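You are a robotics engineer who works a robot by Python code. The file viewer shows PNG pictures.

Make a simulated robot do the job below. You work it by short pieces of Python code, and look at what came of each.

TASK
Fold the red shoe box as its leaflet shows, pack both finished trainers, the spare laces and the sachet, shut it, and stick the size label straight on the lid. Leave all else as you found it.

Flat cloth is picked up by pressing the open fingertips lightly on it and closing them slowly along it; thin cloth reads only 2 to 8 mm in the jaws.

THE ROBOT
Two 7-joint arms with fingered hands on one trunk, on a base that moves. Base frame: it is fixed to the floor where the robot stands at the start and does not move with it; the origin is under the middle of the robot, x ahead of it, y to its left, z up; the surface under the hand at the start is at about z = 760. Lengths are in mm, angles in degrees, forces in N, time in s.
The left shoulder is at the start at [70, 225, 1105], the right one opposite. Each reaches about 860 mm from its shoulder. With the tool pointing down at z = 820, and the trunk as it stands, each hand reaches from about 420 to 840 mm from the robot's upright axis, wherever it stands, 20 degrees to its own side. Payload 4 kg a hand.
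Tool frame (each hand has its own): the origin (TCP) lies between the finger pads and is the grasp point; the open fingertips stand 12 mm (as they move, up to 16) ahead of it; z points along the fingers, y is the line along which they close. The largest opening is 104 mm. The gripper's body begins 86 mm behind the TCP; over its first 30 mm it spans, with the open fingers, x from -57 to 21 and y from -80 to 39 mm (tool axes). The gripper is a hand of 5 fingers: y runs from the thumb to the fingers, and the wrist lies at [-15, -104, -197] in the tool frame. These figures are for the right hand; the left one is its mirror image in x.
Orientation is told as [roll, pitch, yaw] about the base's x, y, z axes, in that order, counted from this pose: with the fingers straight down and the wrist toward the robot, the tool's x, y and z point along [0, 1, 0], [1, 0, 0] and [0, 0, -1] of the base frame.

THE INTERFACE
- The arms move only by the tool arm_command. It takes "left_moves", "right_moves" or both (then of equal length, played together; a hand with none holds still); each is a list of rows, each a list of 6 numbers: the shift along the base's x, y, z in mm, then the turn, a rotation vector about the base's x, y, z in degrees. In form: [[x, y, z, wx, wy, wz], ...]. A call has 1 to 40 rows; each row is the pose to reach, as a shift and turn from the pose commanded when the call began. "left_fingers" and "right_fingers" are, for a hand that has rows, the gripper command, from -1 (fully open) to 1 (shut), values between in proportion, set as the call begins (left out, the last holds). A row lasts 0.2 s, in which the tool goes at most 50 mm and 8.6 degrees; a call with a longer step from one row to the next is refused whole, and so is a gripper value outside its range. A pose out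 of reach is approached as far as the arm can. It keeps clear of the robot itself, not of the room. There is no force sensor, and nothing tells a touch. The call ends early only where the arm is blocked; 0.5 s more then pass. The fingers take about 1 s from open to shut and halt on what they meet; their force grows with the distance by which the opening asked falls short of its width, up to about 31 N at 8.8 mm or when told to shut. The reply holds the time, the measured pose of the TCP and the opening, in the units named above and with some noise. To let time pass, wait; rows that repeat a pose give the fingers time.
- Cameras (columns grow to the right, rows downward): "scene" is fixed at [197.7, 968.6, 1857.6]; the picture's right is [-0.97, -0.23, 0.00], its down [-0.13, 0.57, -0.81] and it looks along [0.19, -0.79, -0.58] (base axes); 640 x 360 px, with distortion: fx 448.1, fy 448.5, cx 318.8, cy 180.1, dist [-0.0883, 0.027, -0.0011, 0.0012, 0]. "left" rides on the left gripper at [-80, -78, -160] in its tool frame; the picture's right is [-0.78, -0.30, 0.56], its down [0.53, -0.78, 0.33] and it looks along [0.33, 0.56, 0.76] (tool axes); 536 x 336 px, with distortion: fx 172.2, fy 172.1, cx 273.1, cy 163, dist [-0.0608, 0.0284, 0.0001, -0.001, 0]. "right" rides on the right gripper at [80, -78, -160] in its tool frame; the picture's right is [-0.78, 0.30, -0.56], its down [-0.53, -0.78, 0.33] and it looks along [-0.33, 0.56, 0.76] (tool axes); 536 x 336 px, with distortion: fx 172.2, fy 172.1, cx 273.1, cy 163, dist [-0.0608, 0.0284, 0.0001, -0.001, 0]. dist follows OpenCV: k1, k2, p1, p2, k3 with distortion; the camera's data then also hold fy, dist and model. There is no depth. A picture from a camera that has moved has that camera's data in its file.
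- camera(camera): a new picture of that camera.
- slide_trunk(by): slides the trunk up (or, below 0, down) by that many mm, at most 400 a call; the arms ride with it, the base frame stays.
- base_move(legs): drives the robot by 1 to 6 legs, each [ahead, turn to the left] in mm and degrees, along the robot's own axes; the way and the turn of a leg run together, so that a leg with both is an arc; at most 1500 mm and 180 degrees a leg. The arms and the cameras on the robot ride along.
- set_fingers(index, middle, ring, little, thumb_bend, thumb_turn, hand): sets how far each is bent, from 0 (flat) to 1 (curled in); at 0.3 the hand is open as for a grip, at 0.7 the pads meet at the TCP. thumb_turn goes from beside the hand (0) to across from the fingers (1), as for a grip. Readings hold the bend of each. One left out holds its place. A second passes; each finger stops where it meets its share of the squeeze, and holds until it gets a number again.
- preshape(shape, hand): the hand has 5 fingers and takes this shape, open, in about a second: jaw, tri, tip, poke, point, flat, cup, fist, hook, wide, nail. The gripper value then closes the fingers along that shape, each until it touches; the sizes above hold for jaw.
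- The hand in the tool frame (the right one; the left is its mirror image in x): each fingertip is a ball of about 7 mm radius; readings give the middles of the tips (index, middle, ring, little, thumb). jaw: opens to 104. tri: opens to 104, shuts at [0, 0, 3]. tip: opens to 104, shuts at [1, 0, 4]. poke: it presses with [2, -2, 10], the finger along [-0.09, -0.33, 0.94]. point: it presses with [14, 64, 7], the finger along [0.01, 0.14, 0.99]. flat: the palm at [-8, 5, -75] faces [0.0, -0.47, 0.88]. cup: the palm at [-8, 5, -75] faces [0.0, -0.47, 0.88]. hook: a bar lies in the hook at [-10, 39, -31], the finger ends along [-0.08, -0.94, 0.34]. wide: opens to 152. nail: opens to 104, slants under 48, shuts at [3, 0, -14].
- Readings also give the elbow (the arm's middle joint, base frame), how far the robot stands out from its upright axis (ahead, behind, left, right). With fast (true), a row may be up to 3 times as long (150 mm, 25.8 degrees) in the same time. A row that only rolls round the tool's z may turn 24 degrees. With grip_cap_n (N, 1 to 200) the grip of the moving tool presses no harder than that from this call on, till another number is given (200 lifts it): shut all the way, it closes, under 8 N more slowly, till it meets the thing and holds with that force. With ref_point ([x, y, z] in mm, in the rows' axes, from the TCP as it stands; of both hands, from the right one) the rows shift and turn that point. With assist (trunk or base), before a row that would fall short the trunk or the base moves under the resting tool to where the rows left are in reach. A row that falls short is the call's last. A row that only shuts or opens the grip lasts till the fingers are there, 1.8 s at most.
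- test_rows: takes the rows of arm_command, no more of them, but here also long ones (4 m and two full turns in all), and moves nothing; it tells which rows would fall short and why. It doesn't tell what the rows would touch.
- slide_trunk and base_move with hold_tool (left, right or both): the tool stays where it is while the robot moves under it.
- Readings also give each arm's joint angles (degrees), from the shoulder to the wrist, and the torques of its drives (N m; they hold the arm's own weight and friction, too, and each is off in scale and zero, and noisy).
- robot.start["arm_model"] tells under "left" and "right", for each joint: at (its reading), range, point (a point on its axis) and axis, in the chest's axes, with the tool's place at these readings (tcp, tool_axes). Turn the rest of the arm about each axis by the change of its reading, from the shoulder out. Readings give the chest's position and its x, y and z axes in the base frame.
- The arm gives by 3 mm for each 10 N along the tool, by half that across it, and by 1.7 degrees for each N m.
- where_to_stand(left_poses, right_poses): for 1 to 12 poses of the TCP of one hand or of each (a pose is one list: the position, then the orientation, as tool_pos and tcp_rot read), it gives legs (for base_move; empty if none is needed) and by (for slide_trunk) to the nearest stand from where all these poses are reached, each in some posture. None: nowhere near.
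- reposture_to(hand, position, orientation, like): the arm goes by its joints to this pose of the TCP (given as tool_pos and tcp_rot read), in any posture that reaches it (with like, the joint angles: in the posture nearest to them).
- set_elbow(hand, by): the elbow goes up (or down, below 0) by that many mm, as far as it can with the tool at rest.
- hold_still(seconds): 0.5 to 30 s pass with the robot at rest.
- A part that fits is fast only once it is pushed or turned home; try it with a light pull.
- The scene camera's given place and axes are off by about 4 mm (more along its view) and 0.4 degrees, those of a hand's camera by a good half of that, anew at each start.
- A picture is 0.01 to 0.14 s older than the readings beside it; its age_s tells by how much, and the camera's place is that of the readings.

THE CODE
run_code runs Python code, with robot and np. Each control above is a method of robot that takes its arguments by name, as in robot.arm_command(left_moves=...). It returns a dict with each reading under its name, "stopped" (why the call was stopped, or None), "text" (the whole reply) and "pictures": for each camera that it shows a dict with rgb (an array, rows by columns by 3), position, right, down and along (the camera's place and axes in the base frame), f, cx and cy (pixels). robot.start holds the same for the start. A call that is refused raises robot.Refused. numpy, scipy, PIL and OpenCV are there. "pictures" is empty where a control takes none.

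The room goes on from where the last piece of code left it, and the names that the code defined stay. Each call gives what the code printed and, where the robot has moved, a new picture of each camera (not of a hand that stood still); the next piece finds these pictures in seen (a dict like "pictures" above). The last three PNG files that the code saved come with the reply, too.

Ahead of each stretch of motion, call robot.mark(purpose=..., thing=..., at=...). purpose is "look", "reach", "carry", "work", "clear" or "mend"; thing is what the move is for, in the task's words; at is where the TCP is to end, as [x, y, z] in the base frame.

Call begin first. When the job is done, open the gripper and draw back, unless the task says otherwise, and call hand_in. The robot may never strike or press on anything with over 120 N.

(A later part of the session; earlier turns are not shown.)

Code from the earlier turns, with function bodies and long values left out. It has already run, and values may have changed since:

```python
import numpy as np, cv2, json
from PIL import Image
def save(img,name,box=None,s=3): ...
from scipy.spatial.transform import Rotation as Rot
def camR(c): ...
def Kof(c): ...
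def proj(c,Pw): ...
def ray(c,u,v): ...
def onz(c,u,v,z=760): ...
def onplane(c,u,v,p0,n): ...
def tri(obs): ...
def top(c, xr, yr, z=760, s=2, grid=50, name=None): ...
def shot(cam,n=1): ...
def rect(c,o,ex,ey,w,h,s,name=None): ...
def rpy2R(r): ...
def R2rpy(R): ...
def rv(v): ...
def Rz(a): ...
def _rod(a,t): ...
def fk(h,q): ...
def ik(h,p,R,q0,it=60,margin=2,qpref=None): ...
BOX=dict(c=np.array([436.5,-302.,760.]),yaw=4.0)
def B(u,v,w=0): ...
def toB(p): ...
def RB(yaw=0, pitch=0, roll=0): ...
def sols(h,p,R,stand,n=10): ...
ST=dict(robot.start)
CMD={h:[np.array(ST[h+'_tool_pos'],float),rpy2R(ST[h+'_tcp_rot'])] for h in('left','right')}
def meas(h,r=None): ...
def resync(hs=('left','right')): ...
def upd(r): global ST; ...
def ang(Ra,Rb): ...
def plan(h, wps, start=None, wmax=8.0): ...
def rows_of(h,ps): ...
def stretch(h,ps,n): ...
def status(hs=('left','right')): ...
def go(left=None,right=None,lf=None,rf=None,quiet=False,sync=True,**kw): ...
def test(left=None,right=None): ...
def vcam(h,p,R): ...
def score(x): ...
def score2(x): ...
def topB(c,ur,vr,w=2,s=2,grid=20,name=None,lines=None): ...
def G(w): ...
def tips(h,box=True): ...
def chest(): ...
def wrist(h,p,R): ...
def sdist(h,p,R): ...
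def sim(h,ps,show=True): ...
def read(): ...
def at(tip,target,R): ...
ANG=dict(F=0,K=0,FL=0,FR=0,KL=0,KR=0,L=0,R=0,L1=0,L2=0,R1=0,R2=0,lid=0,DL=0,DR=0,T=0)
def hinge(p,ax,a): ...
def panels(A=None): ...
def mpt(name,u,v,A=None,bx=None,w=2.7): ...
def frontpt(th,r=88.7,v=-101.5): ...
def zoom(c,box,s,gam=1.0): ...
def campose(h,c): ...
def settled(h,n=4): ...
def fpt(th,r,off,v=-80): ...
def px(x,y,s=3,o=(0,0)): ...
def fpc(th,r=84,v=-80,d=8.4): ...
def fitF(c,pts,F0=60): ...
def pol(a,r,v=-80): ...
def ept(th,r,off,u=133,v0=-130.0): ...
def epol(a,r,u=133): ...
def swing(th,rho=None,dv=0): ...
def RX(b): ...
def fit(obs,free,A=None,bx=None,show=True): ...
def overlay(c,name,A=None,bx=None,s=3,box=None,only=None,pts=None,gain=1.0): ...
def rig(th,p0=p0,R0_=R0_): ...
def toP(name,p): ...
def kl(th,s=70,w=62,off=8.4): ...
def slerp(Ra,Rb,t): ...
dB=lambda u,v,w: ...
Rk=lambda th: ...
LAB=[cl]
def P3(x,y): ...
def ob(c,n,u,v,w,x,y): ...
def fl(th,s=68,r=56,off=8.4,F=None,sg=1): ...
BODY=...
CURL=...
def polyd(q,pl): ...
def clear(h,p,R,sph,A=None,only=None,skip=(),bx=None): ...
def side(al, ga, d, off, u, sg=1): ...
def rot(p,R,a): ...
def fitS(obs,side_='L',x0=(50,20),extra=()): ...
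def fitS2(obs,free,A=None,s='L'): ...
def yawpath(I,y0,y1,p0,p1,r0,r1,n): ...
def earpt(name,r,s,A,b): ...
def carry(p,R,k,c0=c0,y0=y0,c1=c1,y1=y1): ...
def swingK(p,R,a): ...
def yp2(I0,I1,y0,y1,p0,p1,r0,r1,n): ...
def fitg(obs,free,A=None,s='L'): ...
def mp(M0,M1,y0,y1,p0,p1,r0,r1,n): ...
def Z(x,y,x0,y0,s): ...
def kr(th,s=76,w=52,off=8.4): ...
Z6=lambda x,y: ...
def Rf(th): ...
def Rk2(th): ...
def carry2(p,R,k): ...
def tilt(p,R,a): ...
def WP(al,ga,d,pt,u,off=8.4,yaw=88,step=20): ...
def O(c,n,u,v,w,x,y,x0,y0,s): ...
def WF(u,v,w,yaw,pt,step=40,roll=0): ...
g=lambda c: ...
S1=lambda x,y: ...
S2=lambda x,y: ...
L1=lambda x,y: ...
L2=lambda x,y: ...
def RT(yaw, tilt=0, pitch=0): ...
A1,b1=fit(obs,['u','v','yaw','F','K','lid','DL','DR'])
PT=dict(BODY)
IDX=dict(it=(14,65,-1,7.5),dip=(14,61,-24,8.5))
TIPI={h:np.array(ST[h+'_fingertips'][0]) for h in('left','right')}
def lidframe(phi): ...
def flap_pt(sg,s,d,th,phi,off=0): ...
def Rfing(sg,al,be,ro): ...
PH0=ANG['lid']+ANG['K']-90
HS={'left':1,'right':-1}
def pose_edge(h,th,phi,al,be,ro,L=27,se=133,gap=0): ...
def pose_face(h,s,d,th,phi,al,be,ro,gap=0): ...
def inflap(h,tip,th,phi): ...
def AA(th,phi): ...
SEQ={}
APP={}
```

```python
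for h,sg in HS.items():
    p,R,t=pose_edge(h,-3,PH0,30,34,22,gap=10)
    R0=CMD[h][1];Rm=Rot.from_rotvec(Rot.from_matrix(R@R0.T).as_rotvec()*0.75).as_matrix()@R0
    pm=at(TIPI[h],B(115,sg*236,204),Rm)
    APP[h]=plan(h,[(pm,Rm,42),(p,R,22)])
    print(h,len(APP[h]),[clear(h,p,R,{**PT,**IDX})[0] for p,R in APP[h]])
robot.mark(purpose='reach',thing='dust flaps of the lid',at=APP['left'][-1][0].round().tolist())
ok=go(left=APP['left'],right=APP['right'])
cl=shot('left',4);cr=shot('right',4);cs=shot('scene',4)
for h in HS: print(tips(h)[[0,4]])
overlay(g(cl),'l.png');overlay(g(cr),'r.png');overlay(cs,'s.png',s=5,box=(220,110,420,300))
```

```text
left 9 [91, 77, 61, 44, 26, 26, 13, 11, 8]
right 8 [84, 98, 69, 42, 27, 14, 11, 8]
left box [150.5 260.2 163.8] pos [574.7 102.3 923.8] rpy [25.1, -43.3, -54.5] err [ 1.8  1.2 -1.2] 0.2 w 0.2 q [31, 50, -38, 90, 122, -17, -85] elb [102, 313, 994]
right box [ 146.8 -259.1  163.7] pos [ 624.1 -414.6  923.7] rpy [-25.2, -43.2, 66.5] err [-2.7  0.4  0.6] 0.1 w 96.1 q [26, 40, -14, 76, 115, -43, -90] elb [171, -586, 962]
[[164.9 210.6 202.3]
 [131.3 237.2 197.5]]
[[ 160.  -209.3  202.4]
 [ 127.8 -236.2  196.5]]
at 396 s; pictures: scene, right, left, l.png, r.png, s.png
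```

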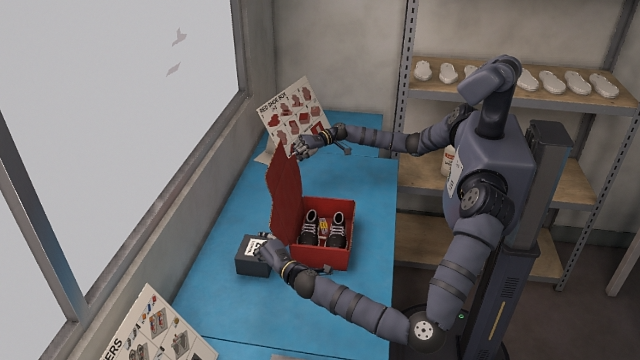

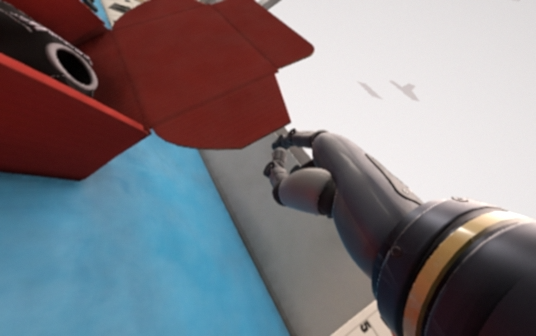

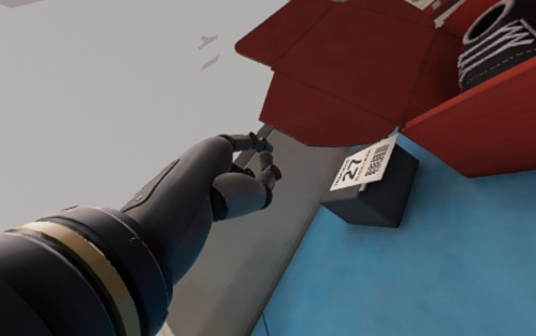

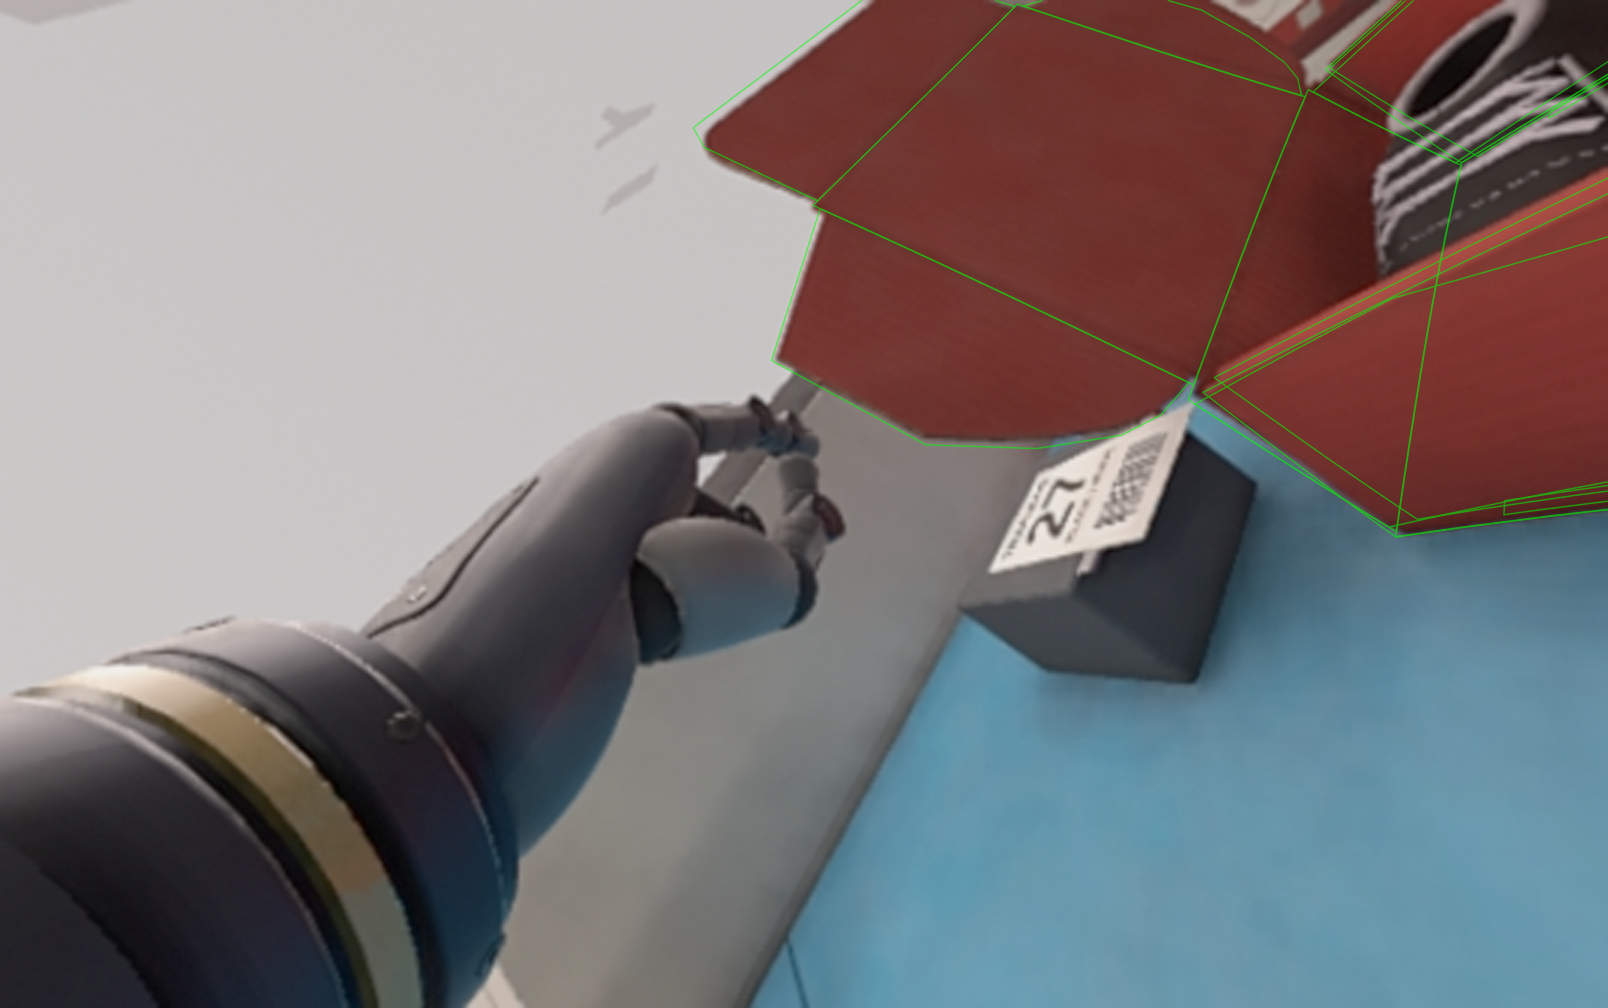

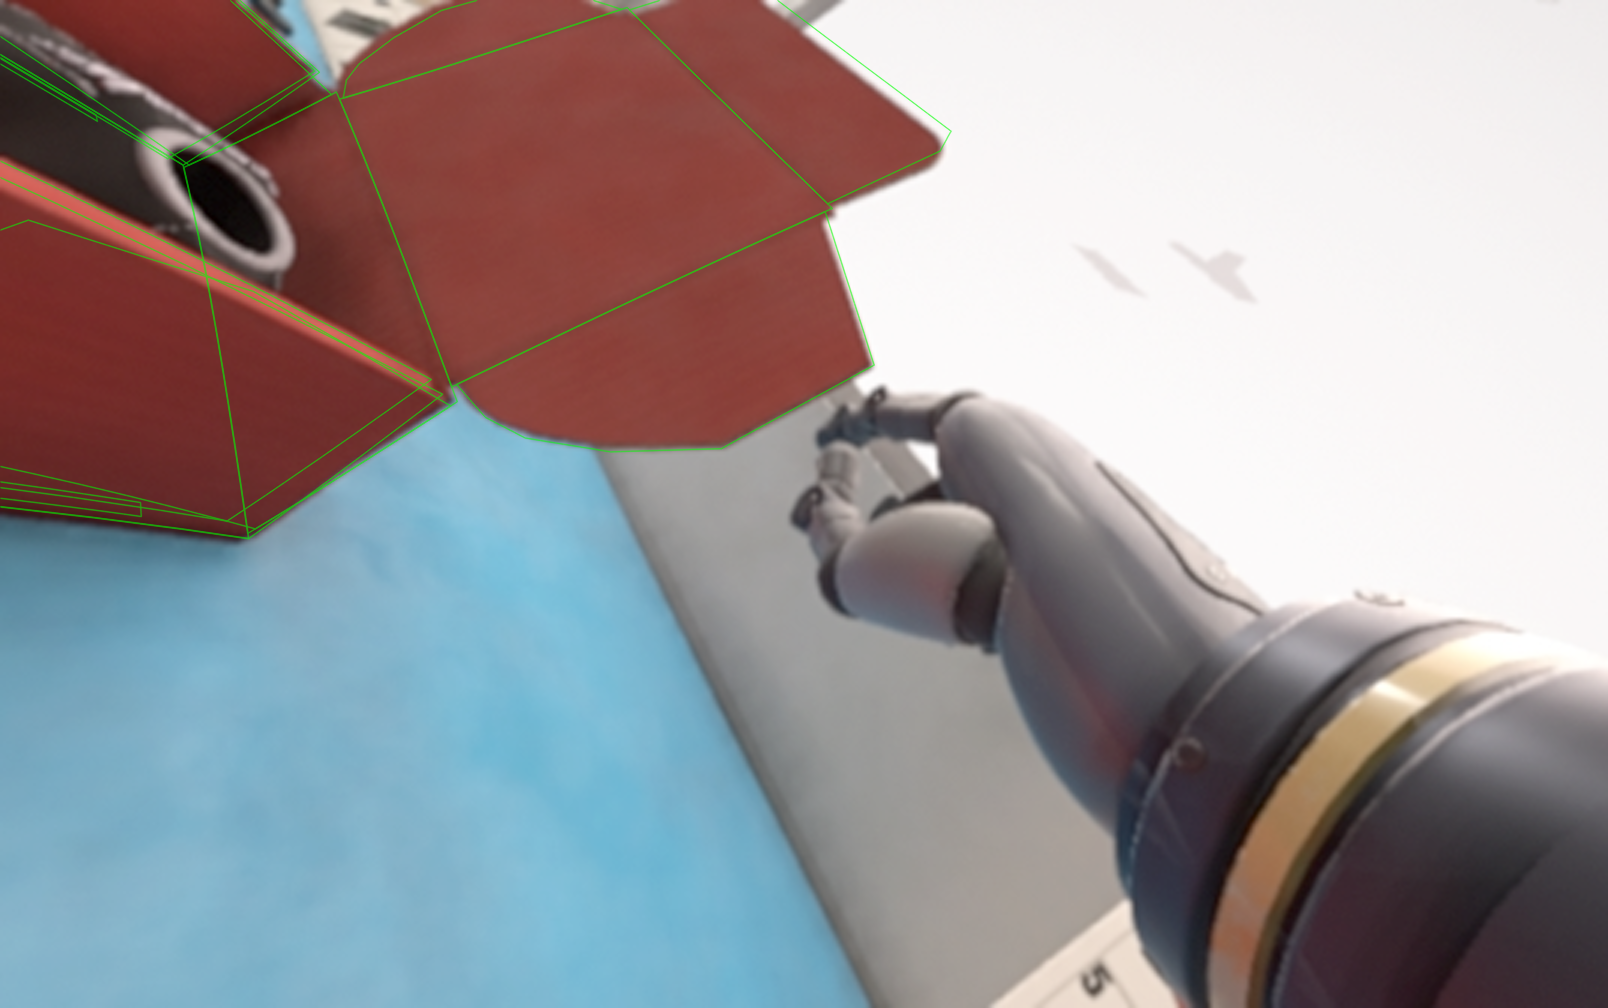

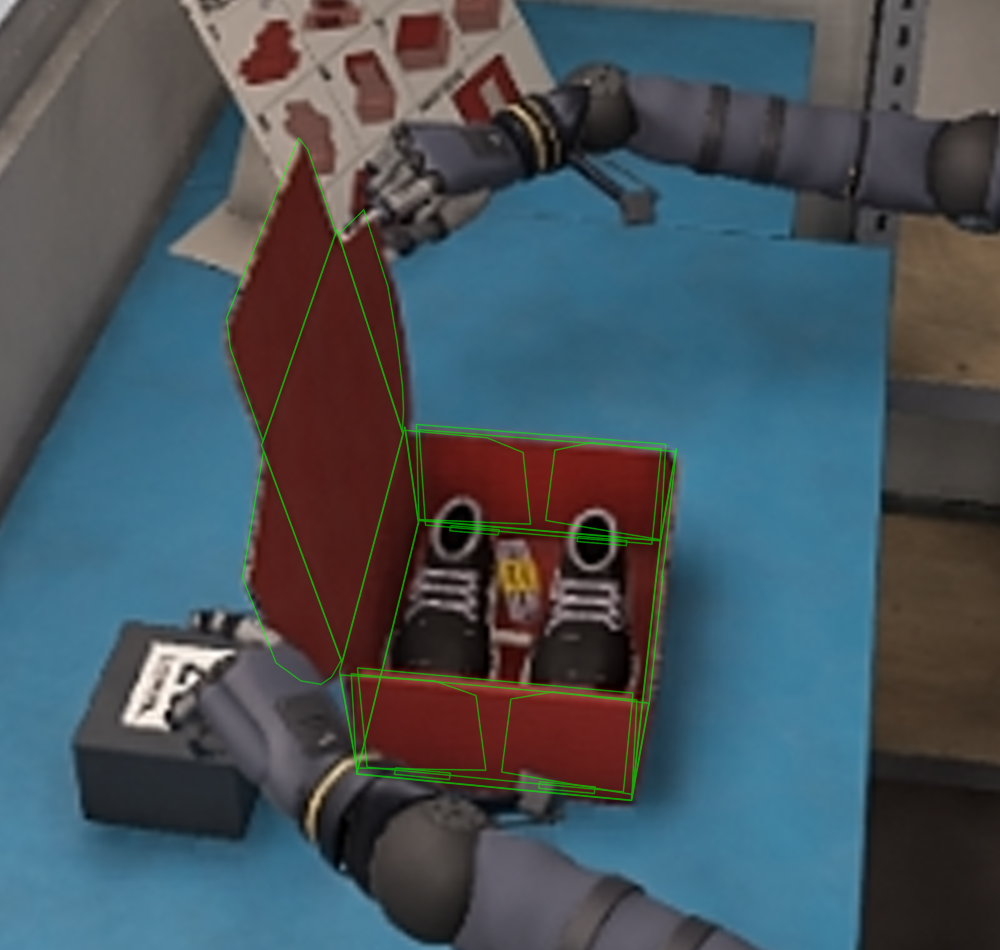

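```python
LAB.append(cl)
robot.mark(purpose='work',thing='dust flaps of the lid',at=SEQ['left'][10][0].round().tolist())
ok=go(left=[s[:2] for s in SEQ['left'][:6]],right=[s[:2] for s in SEQ['right'][:6]])
cl=shot('left',3);cr=shot('right',3);cs=shot('scene',3)
for h in HS: print(tips(h)[[0,4]])
A=AA(*SEQ['left'][5][2:4])
overlay(g(cl),'l.png',A);overlay(g(cr),'r.png',A);overlay(cs,'s.png',A,s=5,box=(220,110,420,300))
```

```text
left box [ 58.2 220.2 171.9] pos [487.   53.1 931.9] rpy [28.8, -47.6, -57.0] err [ 1.9  0.8 -0.6] 0.3 w 0.2 q [13, 55, -32, 112, 119, -3, -85] elb [36, 330, 992]
right box [  57.  -221.   169.1] pos [ 530.9 -385.9  929.1] rpy [-28.9, -47.9, 69.2] err [-0.2 -1.2 -1.6] 0.6 w 0.0 q [4, 43, -4, 100, 118, -34, -91] elb [76, -606, 939]
[[ 68.  172.4 213.8]
 [ 36.6 198.7 205. ]]
[[  67.4 -172.6  210.8]
 [  35.4 -199.8  201.4]]
at 398 s; pictures: scene, right, left, l.png, r.png, s.png
```

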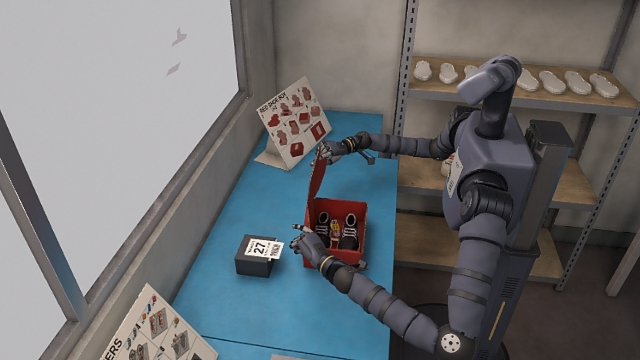

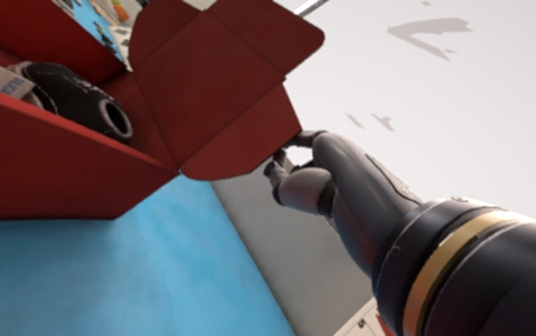

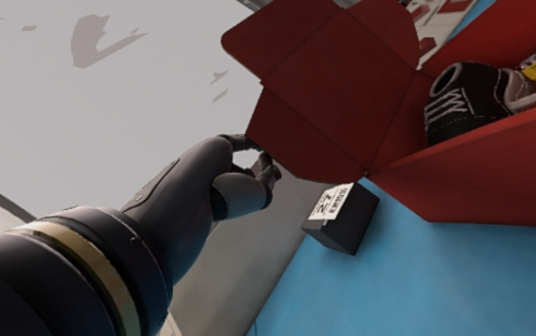

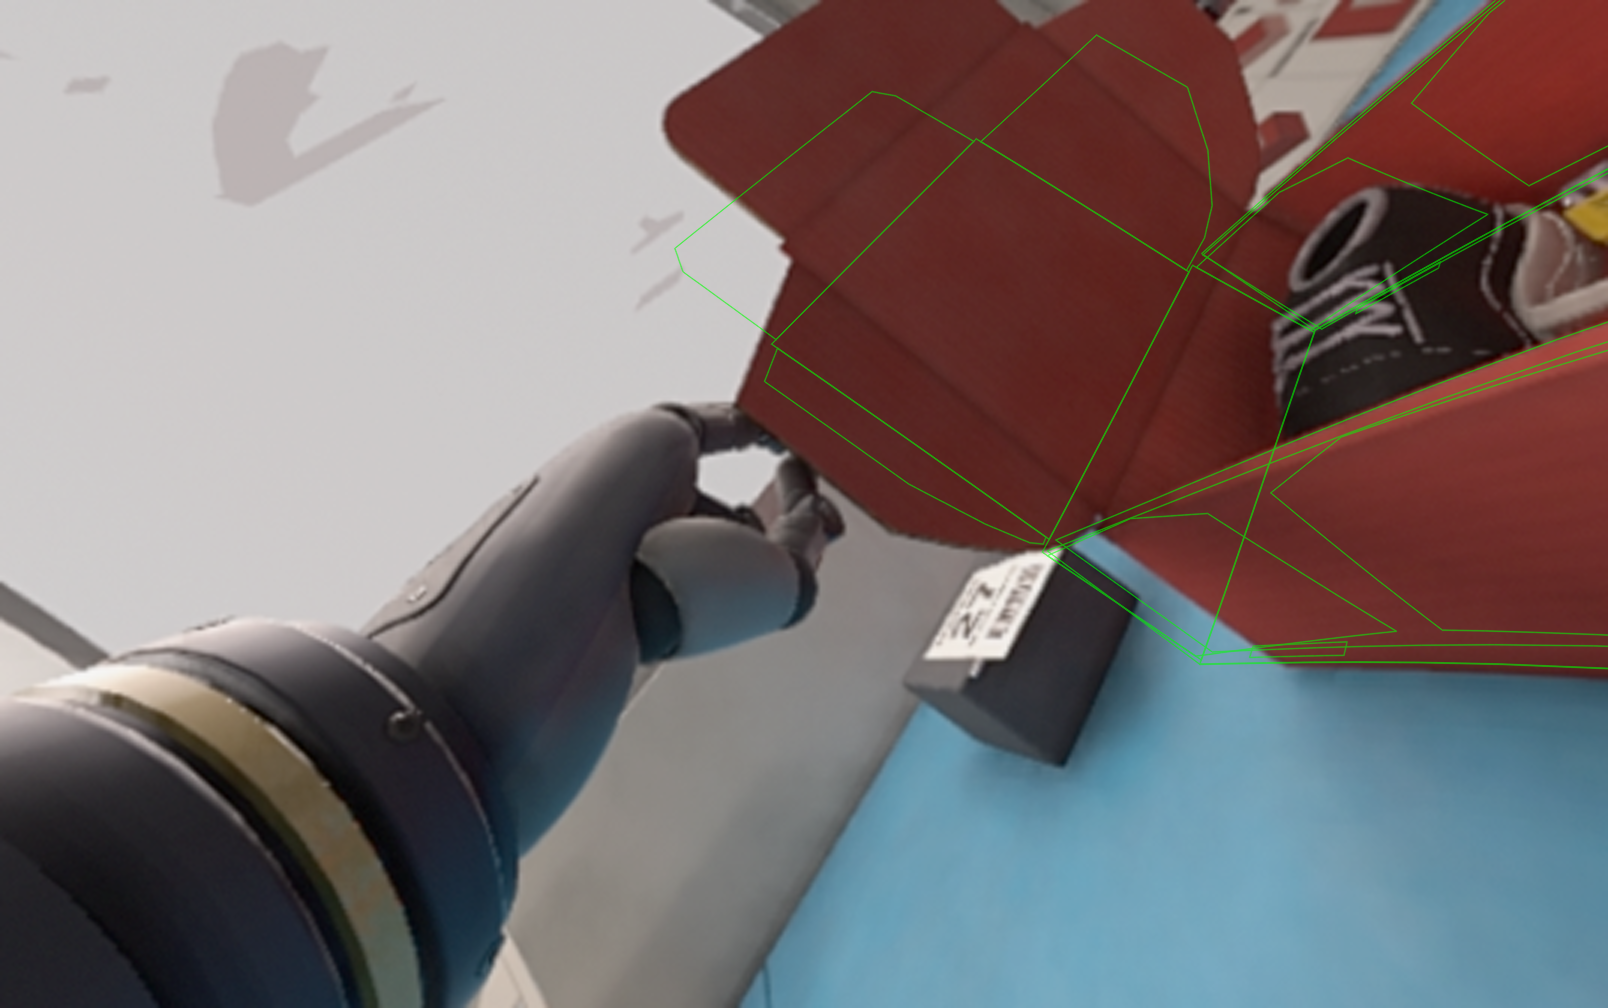

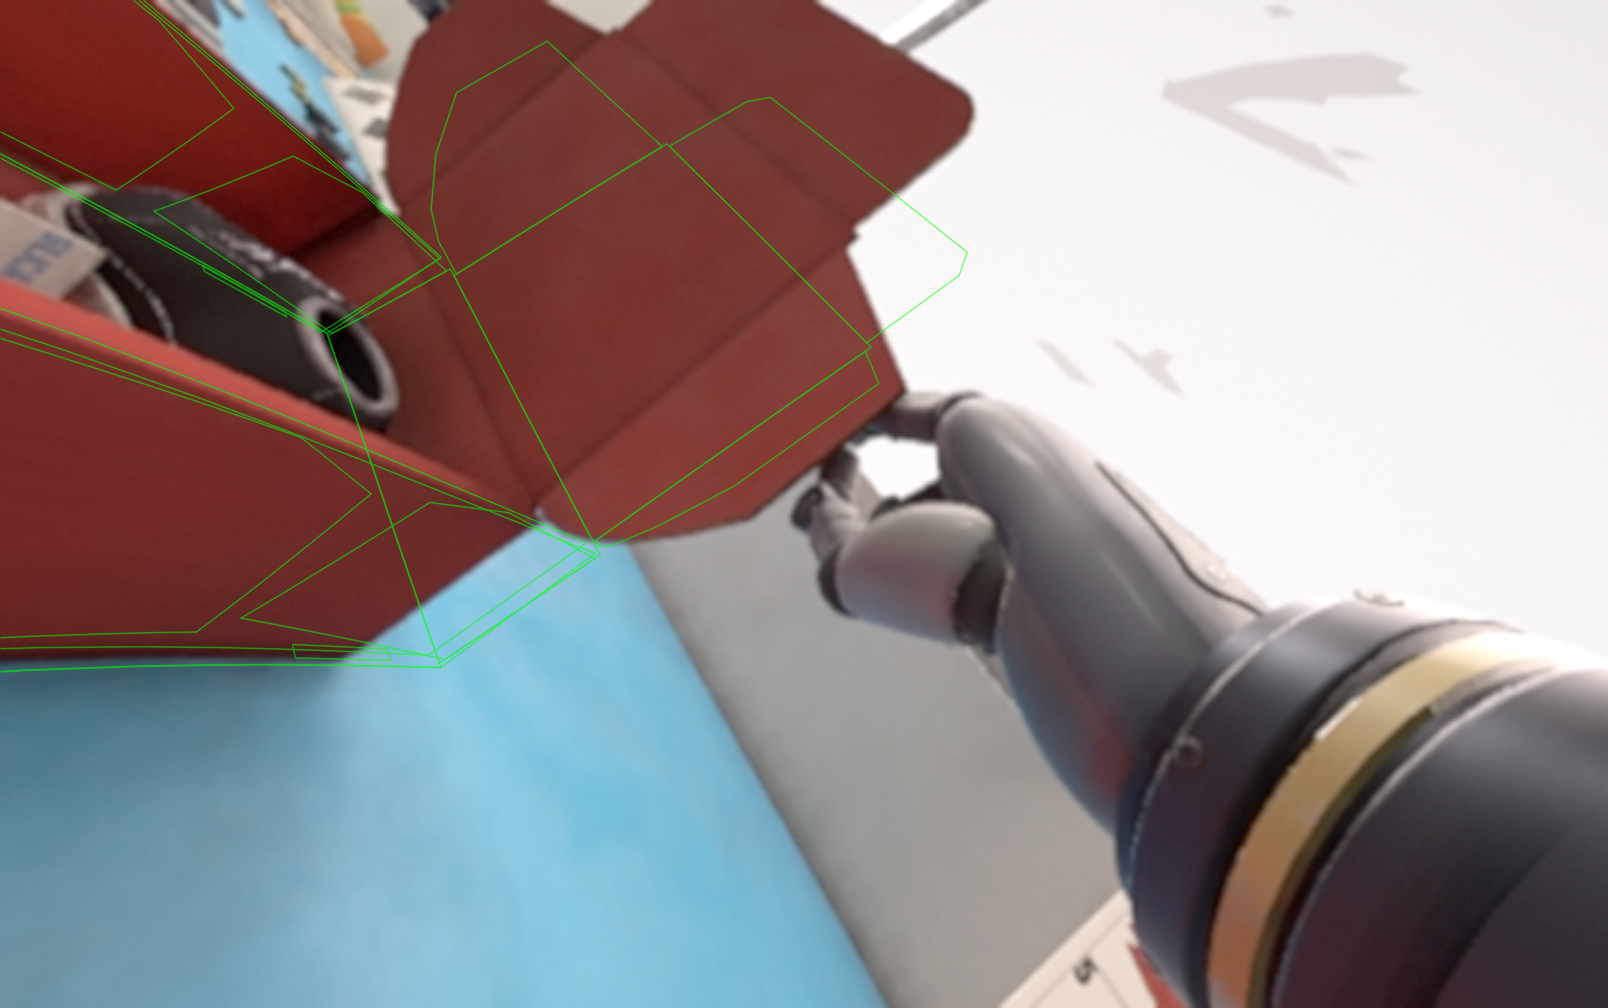

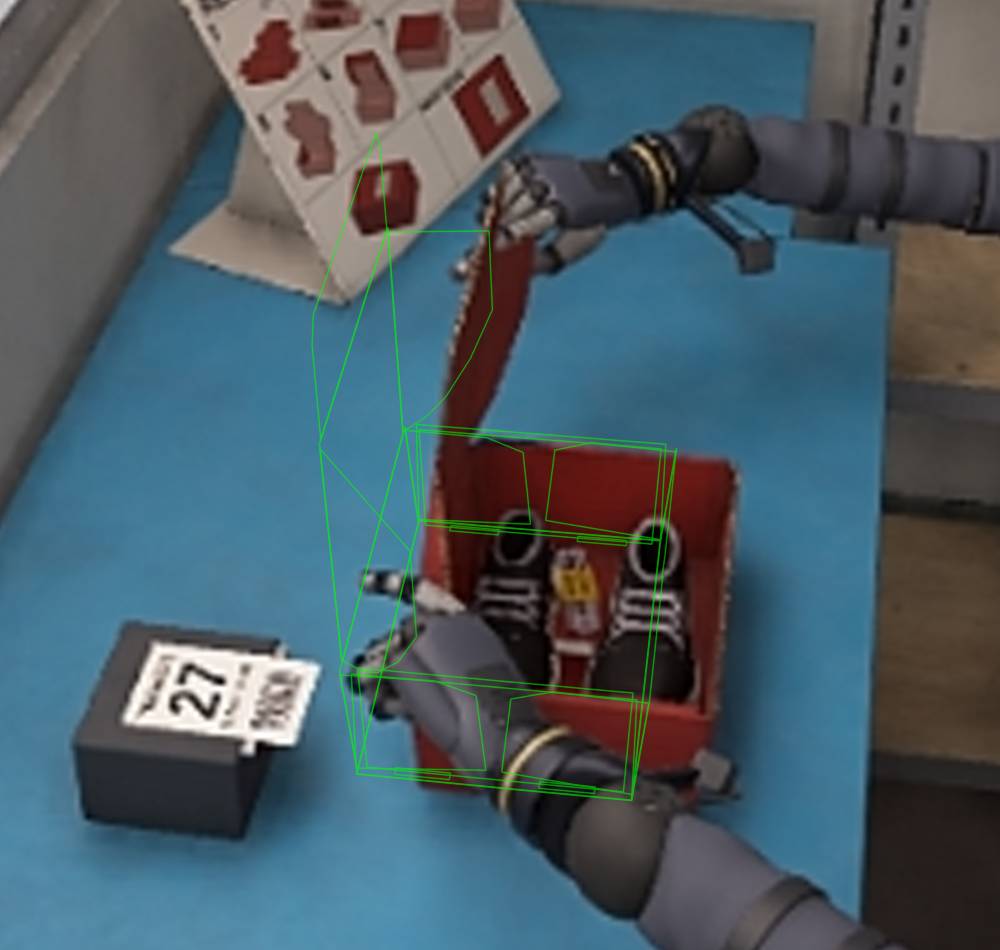

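```python
obs=[ob(cl,'base',93.4,134.4,0,1290,668),ob(cl,'lid',362,126,2.8,782,243),ob(cl,'lid',362,-126,2.8,1022,22),ob(cl,'lid',183,122,2.8,1104,510),ob(cl,'lid',183,-122,2.8,1254,212),
ob(cl,'DL',328,204,1.4,737,403),ob(cl,'DL',260,204,1.4,892,531),ob(cl,'DR',260,-204,1.4,1236,42),
ob(cr,'base',93.4,-134.4,0,342,659),ob(cr,'lid',362,-126,2.8,858,236),ob(cr,'lid',362,126,2.8,614,30),ob(cr,'lid',183,-122,2.8,536,503),ob(cr,'lid',183,122,2.8,400,214),
ob(cr,'DR',328,-204,1.4,906,388),ob(cr,'DR',260,-204,1.4,752,516),ob(cr,'DL',260,204,1.4,414,44),
O(cs,'base',93.4,134.4,0,422,787,220,110,5),O(cs,'F',-183,-130.5,1.4,738,462,220,110,5)]
A1,b1=fit(obs,['u','v','yaw','K','lid','DL','DR'])
BOX.update(b1);ANG.update(A1)
for h in HS:
    p,R=meas(h);print(h,tips(h)[[0,4]],[ (k,clear(h,p,R,{k:{**PT,**IDX}[k]})) for k in('it','dip','pip','tht','thi','cam')])
    print(inflap(h,tips(h)[0],ANG['DL' if h=='left' else 'DR'],ANG['lid']+ANG['K']-90))
overlay(g(cl),'l.png',s=6,box=(180,60,400,240));overlay(g(cr),'r.png',s=6,box=(150,60,370,240))
Image.fromarray(zoom(cl,(210,110,310,210),9,0.5)).save('z.png')
```

```text
{'u': -44.7, 'v': 2.8, 'yaw': -0.6, 'K': 86.0, 'lid': 9.9, 'DL': 17.2, 'DR': 15.4} c [ 406.9 -173.6  760. ] yaw 5.3 res [-0.9  1.1 -1.4  3.1  3.7 -0.8  1.7  1.9  0.2  1.  -2.1 -0.7  1.3  1.1
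 -1.1 -0.8  0.2  2.4 -0.2  3.1 -1.7 -0.5 -3.5  2.3 -3.4  1.6 -0.4  1.2
 -3.9  3.1 -0.8  0.9 -0.9 -0.5  0.2 -1.1]
left [[110.9 170.7 213.8]
 [ 79.3 196.6 205. ]] [('it', (30, 'it', 'DL')), ('dip', (16, 'dip', 'DL')), ('pip', (1, 'pip', 'DL')), ('tht', (7, 'tht', 'DL')), ('thi', (-1, 'thi', 'DL')), ('cam', (132, 'cam', 'L'))]
[119.64600621  39.08025402  38.46062259]
right [[ 113.8 -174.3  210.8]
 [  82.1 -201.8  201.4]] [('it', (32, 'it', 'DR')), ('dip', (18, 'dip', 'DR')), ('pip', (3, 'pip', 'DR')), ('tht', (8, 'tht', 'DR')), ('thi', (3, 'thi', 'DR')), ('cam', (138, 'cam', 'R'))]
[116.36081017  43.0298037   40.67881083]
at 398 s; pictures: l.png, r.png, z.png
```

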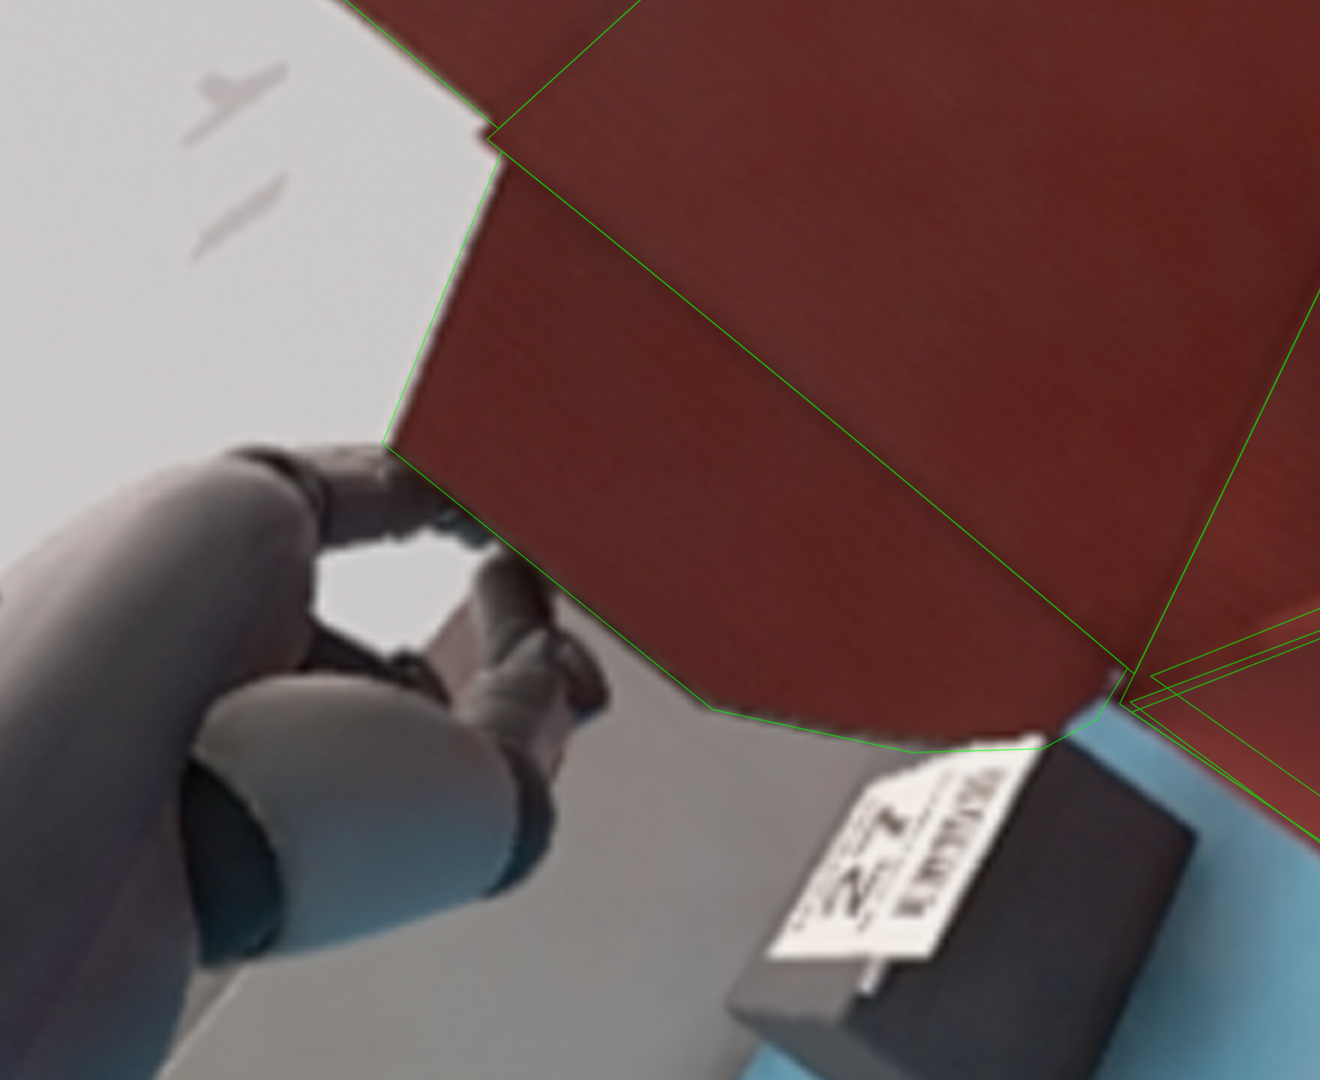

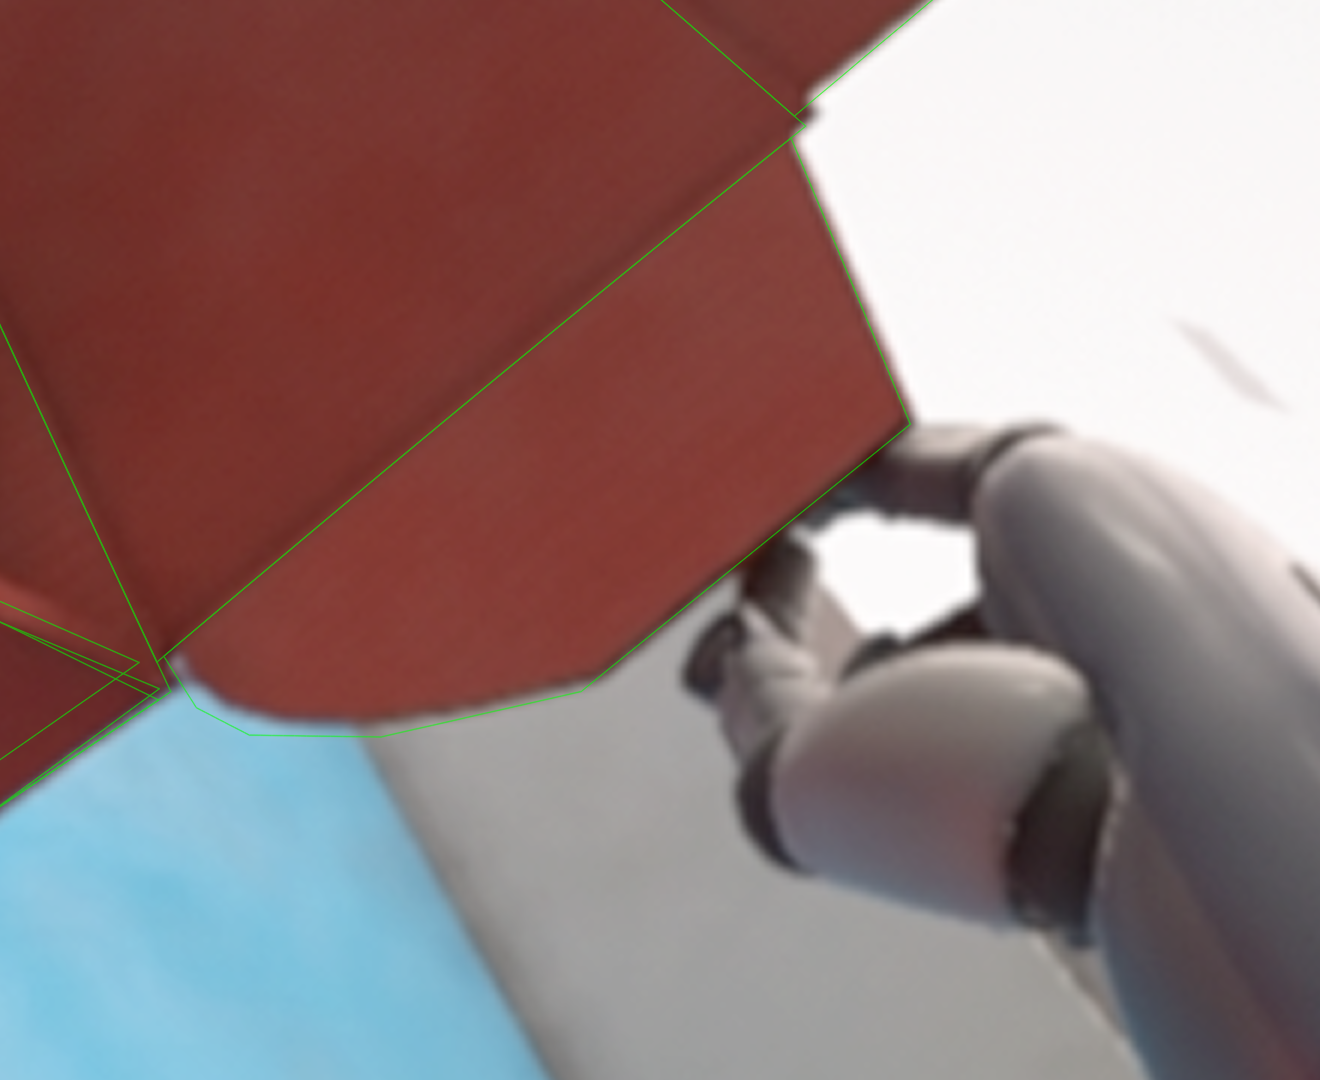

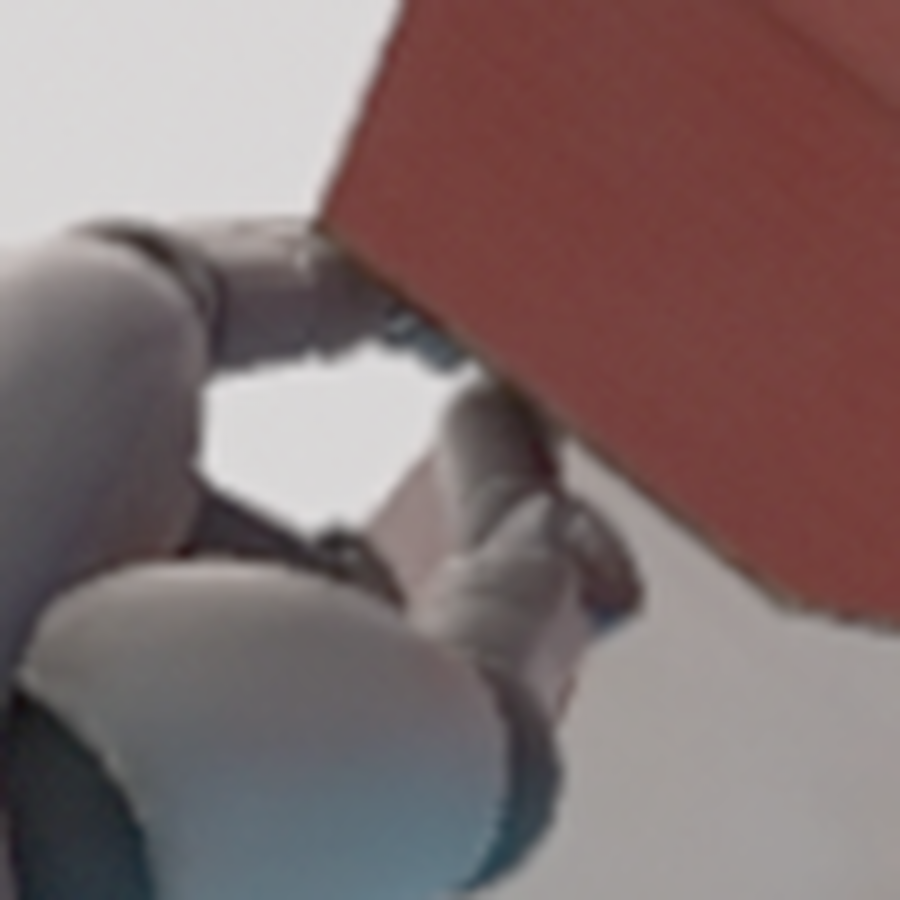

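```python
def foldseq(h,th0,ph0,al=14,be=24,ro=12,L=34,se=133,ph1=2):
    out=[];th1=90-al-2
    ths=np.linspace(th0,th1,7)
    for i,th in enumerate(ths):
        phi=ph0+(ph1-ph0)*min(1,i/4)
        p,R,t=pose_edge(h,th,phi,al,be,ro,L,se);out.append((p,R,th,phi,t))
    s_,d_,o_=inflap(h,t,th,phi)
    for th,phi,a,b,r in [(83,ph1,20,25,14),(92,ph1,26,26,16),(100,ph1+2,32,27,18),(100,12,38,29,20),(100,20,44,32,22),(100,28,50,35,22),(99,36,55,38,22),(97,43,59,41,22),(96,49,62,43,22),(95,54,64,44,22)]:
        p,R,t=pose_face(h,s_,d_,th,phi,a,b,r);out.append((p,R,th,phi,t))
    return out,(s_,d_,o_)
for h in HS:
    SEQ[h],c_=foldseq(h,7,-3);print(h,np.round(c_,1))
    for p,R,th,phi,t in SEQ[h]: print(round(th),round(phi),t.round(),clear(h,p,R,PT,AA(th,phi)),clear(h,p,R,{'cam':PT['cam']},AA(th,phi)),'wr',wrist(h,p,R).round(),round(sdist(h,p,R)))
BK={h:plan(h,[(*pose_edge(h,7,-3,14,24,12,34,133,gap=3)[:2],20)]) for h in HS}
print(len(BK['left']))
test(left=BK['left']+[s[:2] for s in SEQ['left']],right=BK['right']+[s[:2] for s in SEQ['right']]);
for h in HS: sim(h,BK[h]+[s[:2] for s in SEQ[h]])
```

```text
left [118.2  51.7   9.4]
7 -3 [127. 204. 212.] (3, 'tht', 'DL') (86, 'cam', 'L') wr [274. 136. 943.] 376
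18 -2 [109. 201. 212.] (3, 'tht', 'DL') (85, 'cam', 'L') wr [255. 130. 943.] 362
29 0 [ 91. 194. 212.] (3, 'tht', 'DL') (85, 'cam', 'L') wr [239. 122. 943.] 348
40 1 [ 76. 185. 211.] (4, 'tht', 'DL') (84, 'cam', 'F') wr [224. 112. 942.] 337
52 2 [ 62. 174. 209.] (4, 'tht', 'DL') (83, 'cam', 'F') wr [211.  99. 940.] 328
63 2 [ 53. 160. 209.] (4, 'tht', 'DL') (81, 'cam', 'F') wr [203.  85. 940.] 322
74 2 [ 47. 145. 209.] (4, 'tht', 'DL') (80, 'cam', 'F') wr [199.  70. 940.] 318
83 2 [ 44. 137. 209.] (12, 'tht', 'DL') (88, 'cam', 'F') wr [209.  90. 946.] 321
92 2 [ 42. 129. 208.] (21, 'tht', 'DL') (96, 'cam', 'F') wr [225. 109. 952.] 330
100 4 [ 38. 121. 206.] (29, 'tht', 'DL') (105, 'cam', 'F') wr [240. 126. 957.] 341
100 12 [ 22. 121. 197.] (31, 'pip', 'DL') (123, 'cam', 'F') wr [248. 147. 958.] 350
100 20 [  9. 121. 185.] (32, 'pip', 'DL') (140, 'cam', 'F') wr [259. 164. 962.] 361
100 28 [ -3. 121. 172.] (33, 'pip', 'DL') (152, 'cam', 'F') wr [272. 176. 962.] 374
99 36 [-14. 122. 157.] (32, 'pip', 'DL') (162, 'cam', 'L') wr [283. 184. 959.] 386
97 43 [-21. 124. 143.] (31, 'pip', 'DL') (169, 'cam', 'L') wr [294. 190. 958.] 397
96 49 [-25. 125. 130.] (31, 'pip', 'DL') (172, 'cam', 'L') wr [304. 193. 954.] 407
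95 54 [-28. 126. 119.] (31, 'pip', 'DL') (173, 'cam', 'L') wr [310. 194. 947.] 417
right [118.2  51.7   9.4]
7 -3 [ 127. -204.  212.] (3, 'tht', 'DR') (85, 'cam', 'R') wr [ 334. -502.  941.] 408
18 -2 [ 109. -201.  212.] (3, 'tht', 'DR') (84, 'cam', 'R') wr [ 315. -501.  941.] 393
29 0 [  91. -194.  212.] (3, 'tht', 'DR') (84, 'cam', 'R') wr [ 297. -496.  941.] 379
40 1 [  76. -185.  211.] (4, 'tht', 'DR') (82, 'cam', 'F') wr [ 280. -488.  940.] 365
52 2 [  62. -174.  209.] (4, 'tht', 'DR') (81, 'cam', 'F') wr [ 265. -478.  938.] 353
63 2 [  53. -160.  209.] (4, 'tht', 'DR') (80, 'cam', 'F') wr [ 255. -466.  938.] 344
74 2 [  47. -145.  209.] (4, 'tht', 'DR') (78, 'cam', 'F') wr [ 248. -451.  938.] 336
83 2 [  44. -137.  209.] (12, 'tht', 'DR') (87, 'cam', 'F') wr [ 262. -469.  944.] 345
92 2 [  42. -129.  208.] (21, 'tht', 'DR') (95, 'cam', 'F') wr [ 281. -485.  950.] 358
100 4 [  38. -121.  206.] (29, 'tht', 'DR') (104, 'cam', 'F') wr [ 299. -499.  955.] 373
100 12 [  22. -121.  197.] (31, 'pip', 'DR') (121, 'cam', 'F') wr [ 310. -518.  956.] 386
100 20 [   9. -121.  185.] (33, 'pip', 'DR') (139, 'cam', 'F') wr [ 325. -533.  960.] 400
100 28 [  -3. -121.  172.] (33, 'pip', 'DR') (152, 'cam', 'R') wr [ 339. -543.  960.] 415
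99 36 [ -14. -122.  157.] (32, 'pip', 'DR') (161, 'cam', 'R') wr [ 352. -548.  958.] 428
97 43 [ -21. -124.  143.] (32, 'pip', 'DR') (168, 'cam', 'R') wr [ 364. -552.  956.] 439
96 49 [ -25. -125.  130.] (31, 'pip', 'DR') (171, 'cam', 'R') wr [ 374. -553.  952.] 449
95 54 [ -28. -126.  119.] (31, 'pip', 'DR') (172, 'cam', 'R') wr [ 380. -553.  945.] 458
3
every row is in reach
left fingertips at the last pose, as now bent (base frame): [[366.0, -51.0, 879.0], [363.0, 42.0, 890.0], [376.0, 50.0, 897.0], [385.0, 56.0, 903.0], [351.0, -11.0, 881.0]]
right fingertips at the last pose, as now bent (base frame): [[388.0, -303.0, 878.0], [403.0, -395.0, 889.0], [416.0, -401.0, 897.0], [426.0, -405.0, 903.0], [381.0, -344.0, 880.0]]
(386, 0, [11, 55, -34, 113, 119, 6, -85], [28, 327, 987])
(377, 0, [7, 50, -34, 115, 119, 23, -87], [16, 310, 964])
(362, 0, [4, 51, -34, 119, 119, 25, -87], [5, 313, 967])
(337, 0, [0, 52, -35, 124, 117, 29, -89], [-12, 313, 966])
(322, 0, [-2, 49, -38, 127, 117, 33, -94], [-17, 304, 956])
(321, 0, [1, 51, -40, 127, 119, 27, -95], [-7, 312, 965])
(341, 0, [4, 54, -35, 123, 115, 7, -87], [2, 324, 980])
(361, 0, [-2, 50, -21, 119, 113, -20, -88], [-15, 310, 962])
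(386, 0, [3, 51, -22, 113, 117, -35, -90], [1, 314, 968])
(407, 0, [8, 51, -26, 108, 117, -43, -91], [19, 316, 971])
(417, 0, [9, 51, -27, 106, 117, -46, -92], [24, 313, 969])
(429, 0, [1, 42, -3, 103, 116, -25, -88], [62, -604, 934])
(409, 0, [-5, 39, -4, 108, 112, -7, -84], [37, -593, 922])
(393, 0, [-9, 40, -4, 112, 112, -5, -84], [20, -598, 925])
(365, 0, [-16, 39, -2, 118, 111, -2, -84], [-10, -599, 929])
(344, 0, [-19, 41, -6, 122, 110, 4, -85], [-22, -605, 936])
(345, 0, [-18, 41, -5, 122, 108, -4, -84], [-17, -606, 936])
(373, 0, [-12, 39, -1, 116, 113, -26, -89], [6, -598, 927])
(400, 0, [-8, 43, 0, 110, 119, -43, -94], [26, -614, 940])
(428, 0, [-3, 47, -5, 104, 121, -55, -96], [51, -626, 953])
(449, 0, [3, 48, -10, 98, 120, -63, -97], [72, -629, 960])
(458, 0, [4, 48, -11, 96, 119, -65, -98], [78, -626, 959])
at 398 s; pictures: scene
```

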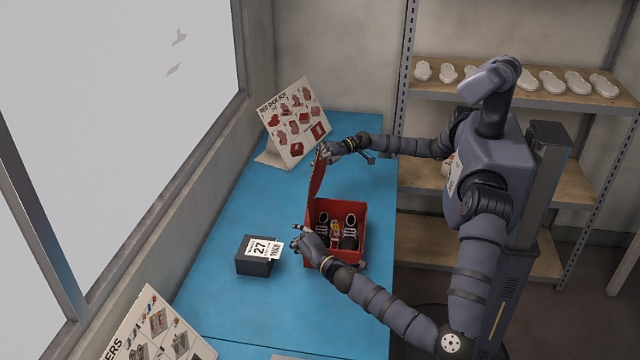

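```python
BK={h:plan(h,[(*pose_edge(h,7,-3,12,24,16,34,133,gap=3)[:2],16)],wmax=6) for h in HS}
robot.mark(purpose='mend',thing='dust flaps of the lid',at=BK['left'][-1][0].round().tolist())
ok=go(left=BK['left'],right=BK['right'])
cl=shot('left',4);cr=shot('right',4);cs=shot('scene',4)
for h in HS: print(tips(h)[[0,4]])
A=AA(7,-3)
overlay(g(cl),'l.png',A);overlay(g(cr),'r.png',A);overlay(cs,'s.png',A,s=5,box=(220,110,420,300))
```

```text
left box [103.1 244.7 163.5] pos [486.9  79.6 923.5] rpy [25.3, -54.6, -34.2] err [-0.4  0.5 -0.8] 0.3 w 96.1 q [6, 50, -32, 116, 121, 22, -92] elb [9, 310, 965]
right box [ 102.6 -243.1  161.6] pos [ 531.5 -406.2  921.6] rpy [-25.7, -54.3, 45.5] err [-1.8  1.7 -0.8] 0.2 w 0.0 q [-5, 40, -5, 109, 110, -6, -84] elb [36, -601, 927]
[[127.3 208.  211.2]
 [ 88.1 220.7 198.5]]
[[ 125.8 -206.9  208.5]
 [  87.9 -219.   195.7]]
at 399 s; pictures: scene, right, left, l.png, r.png, s.png
```

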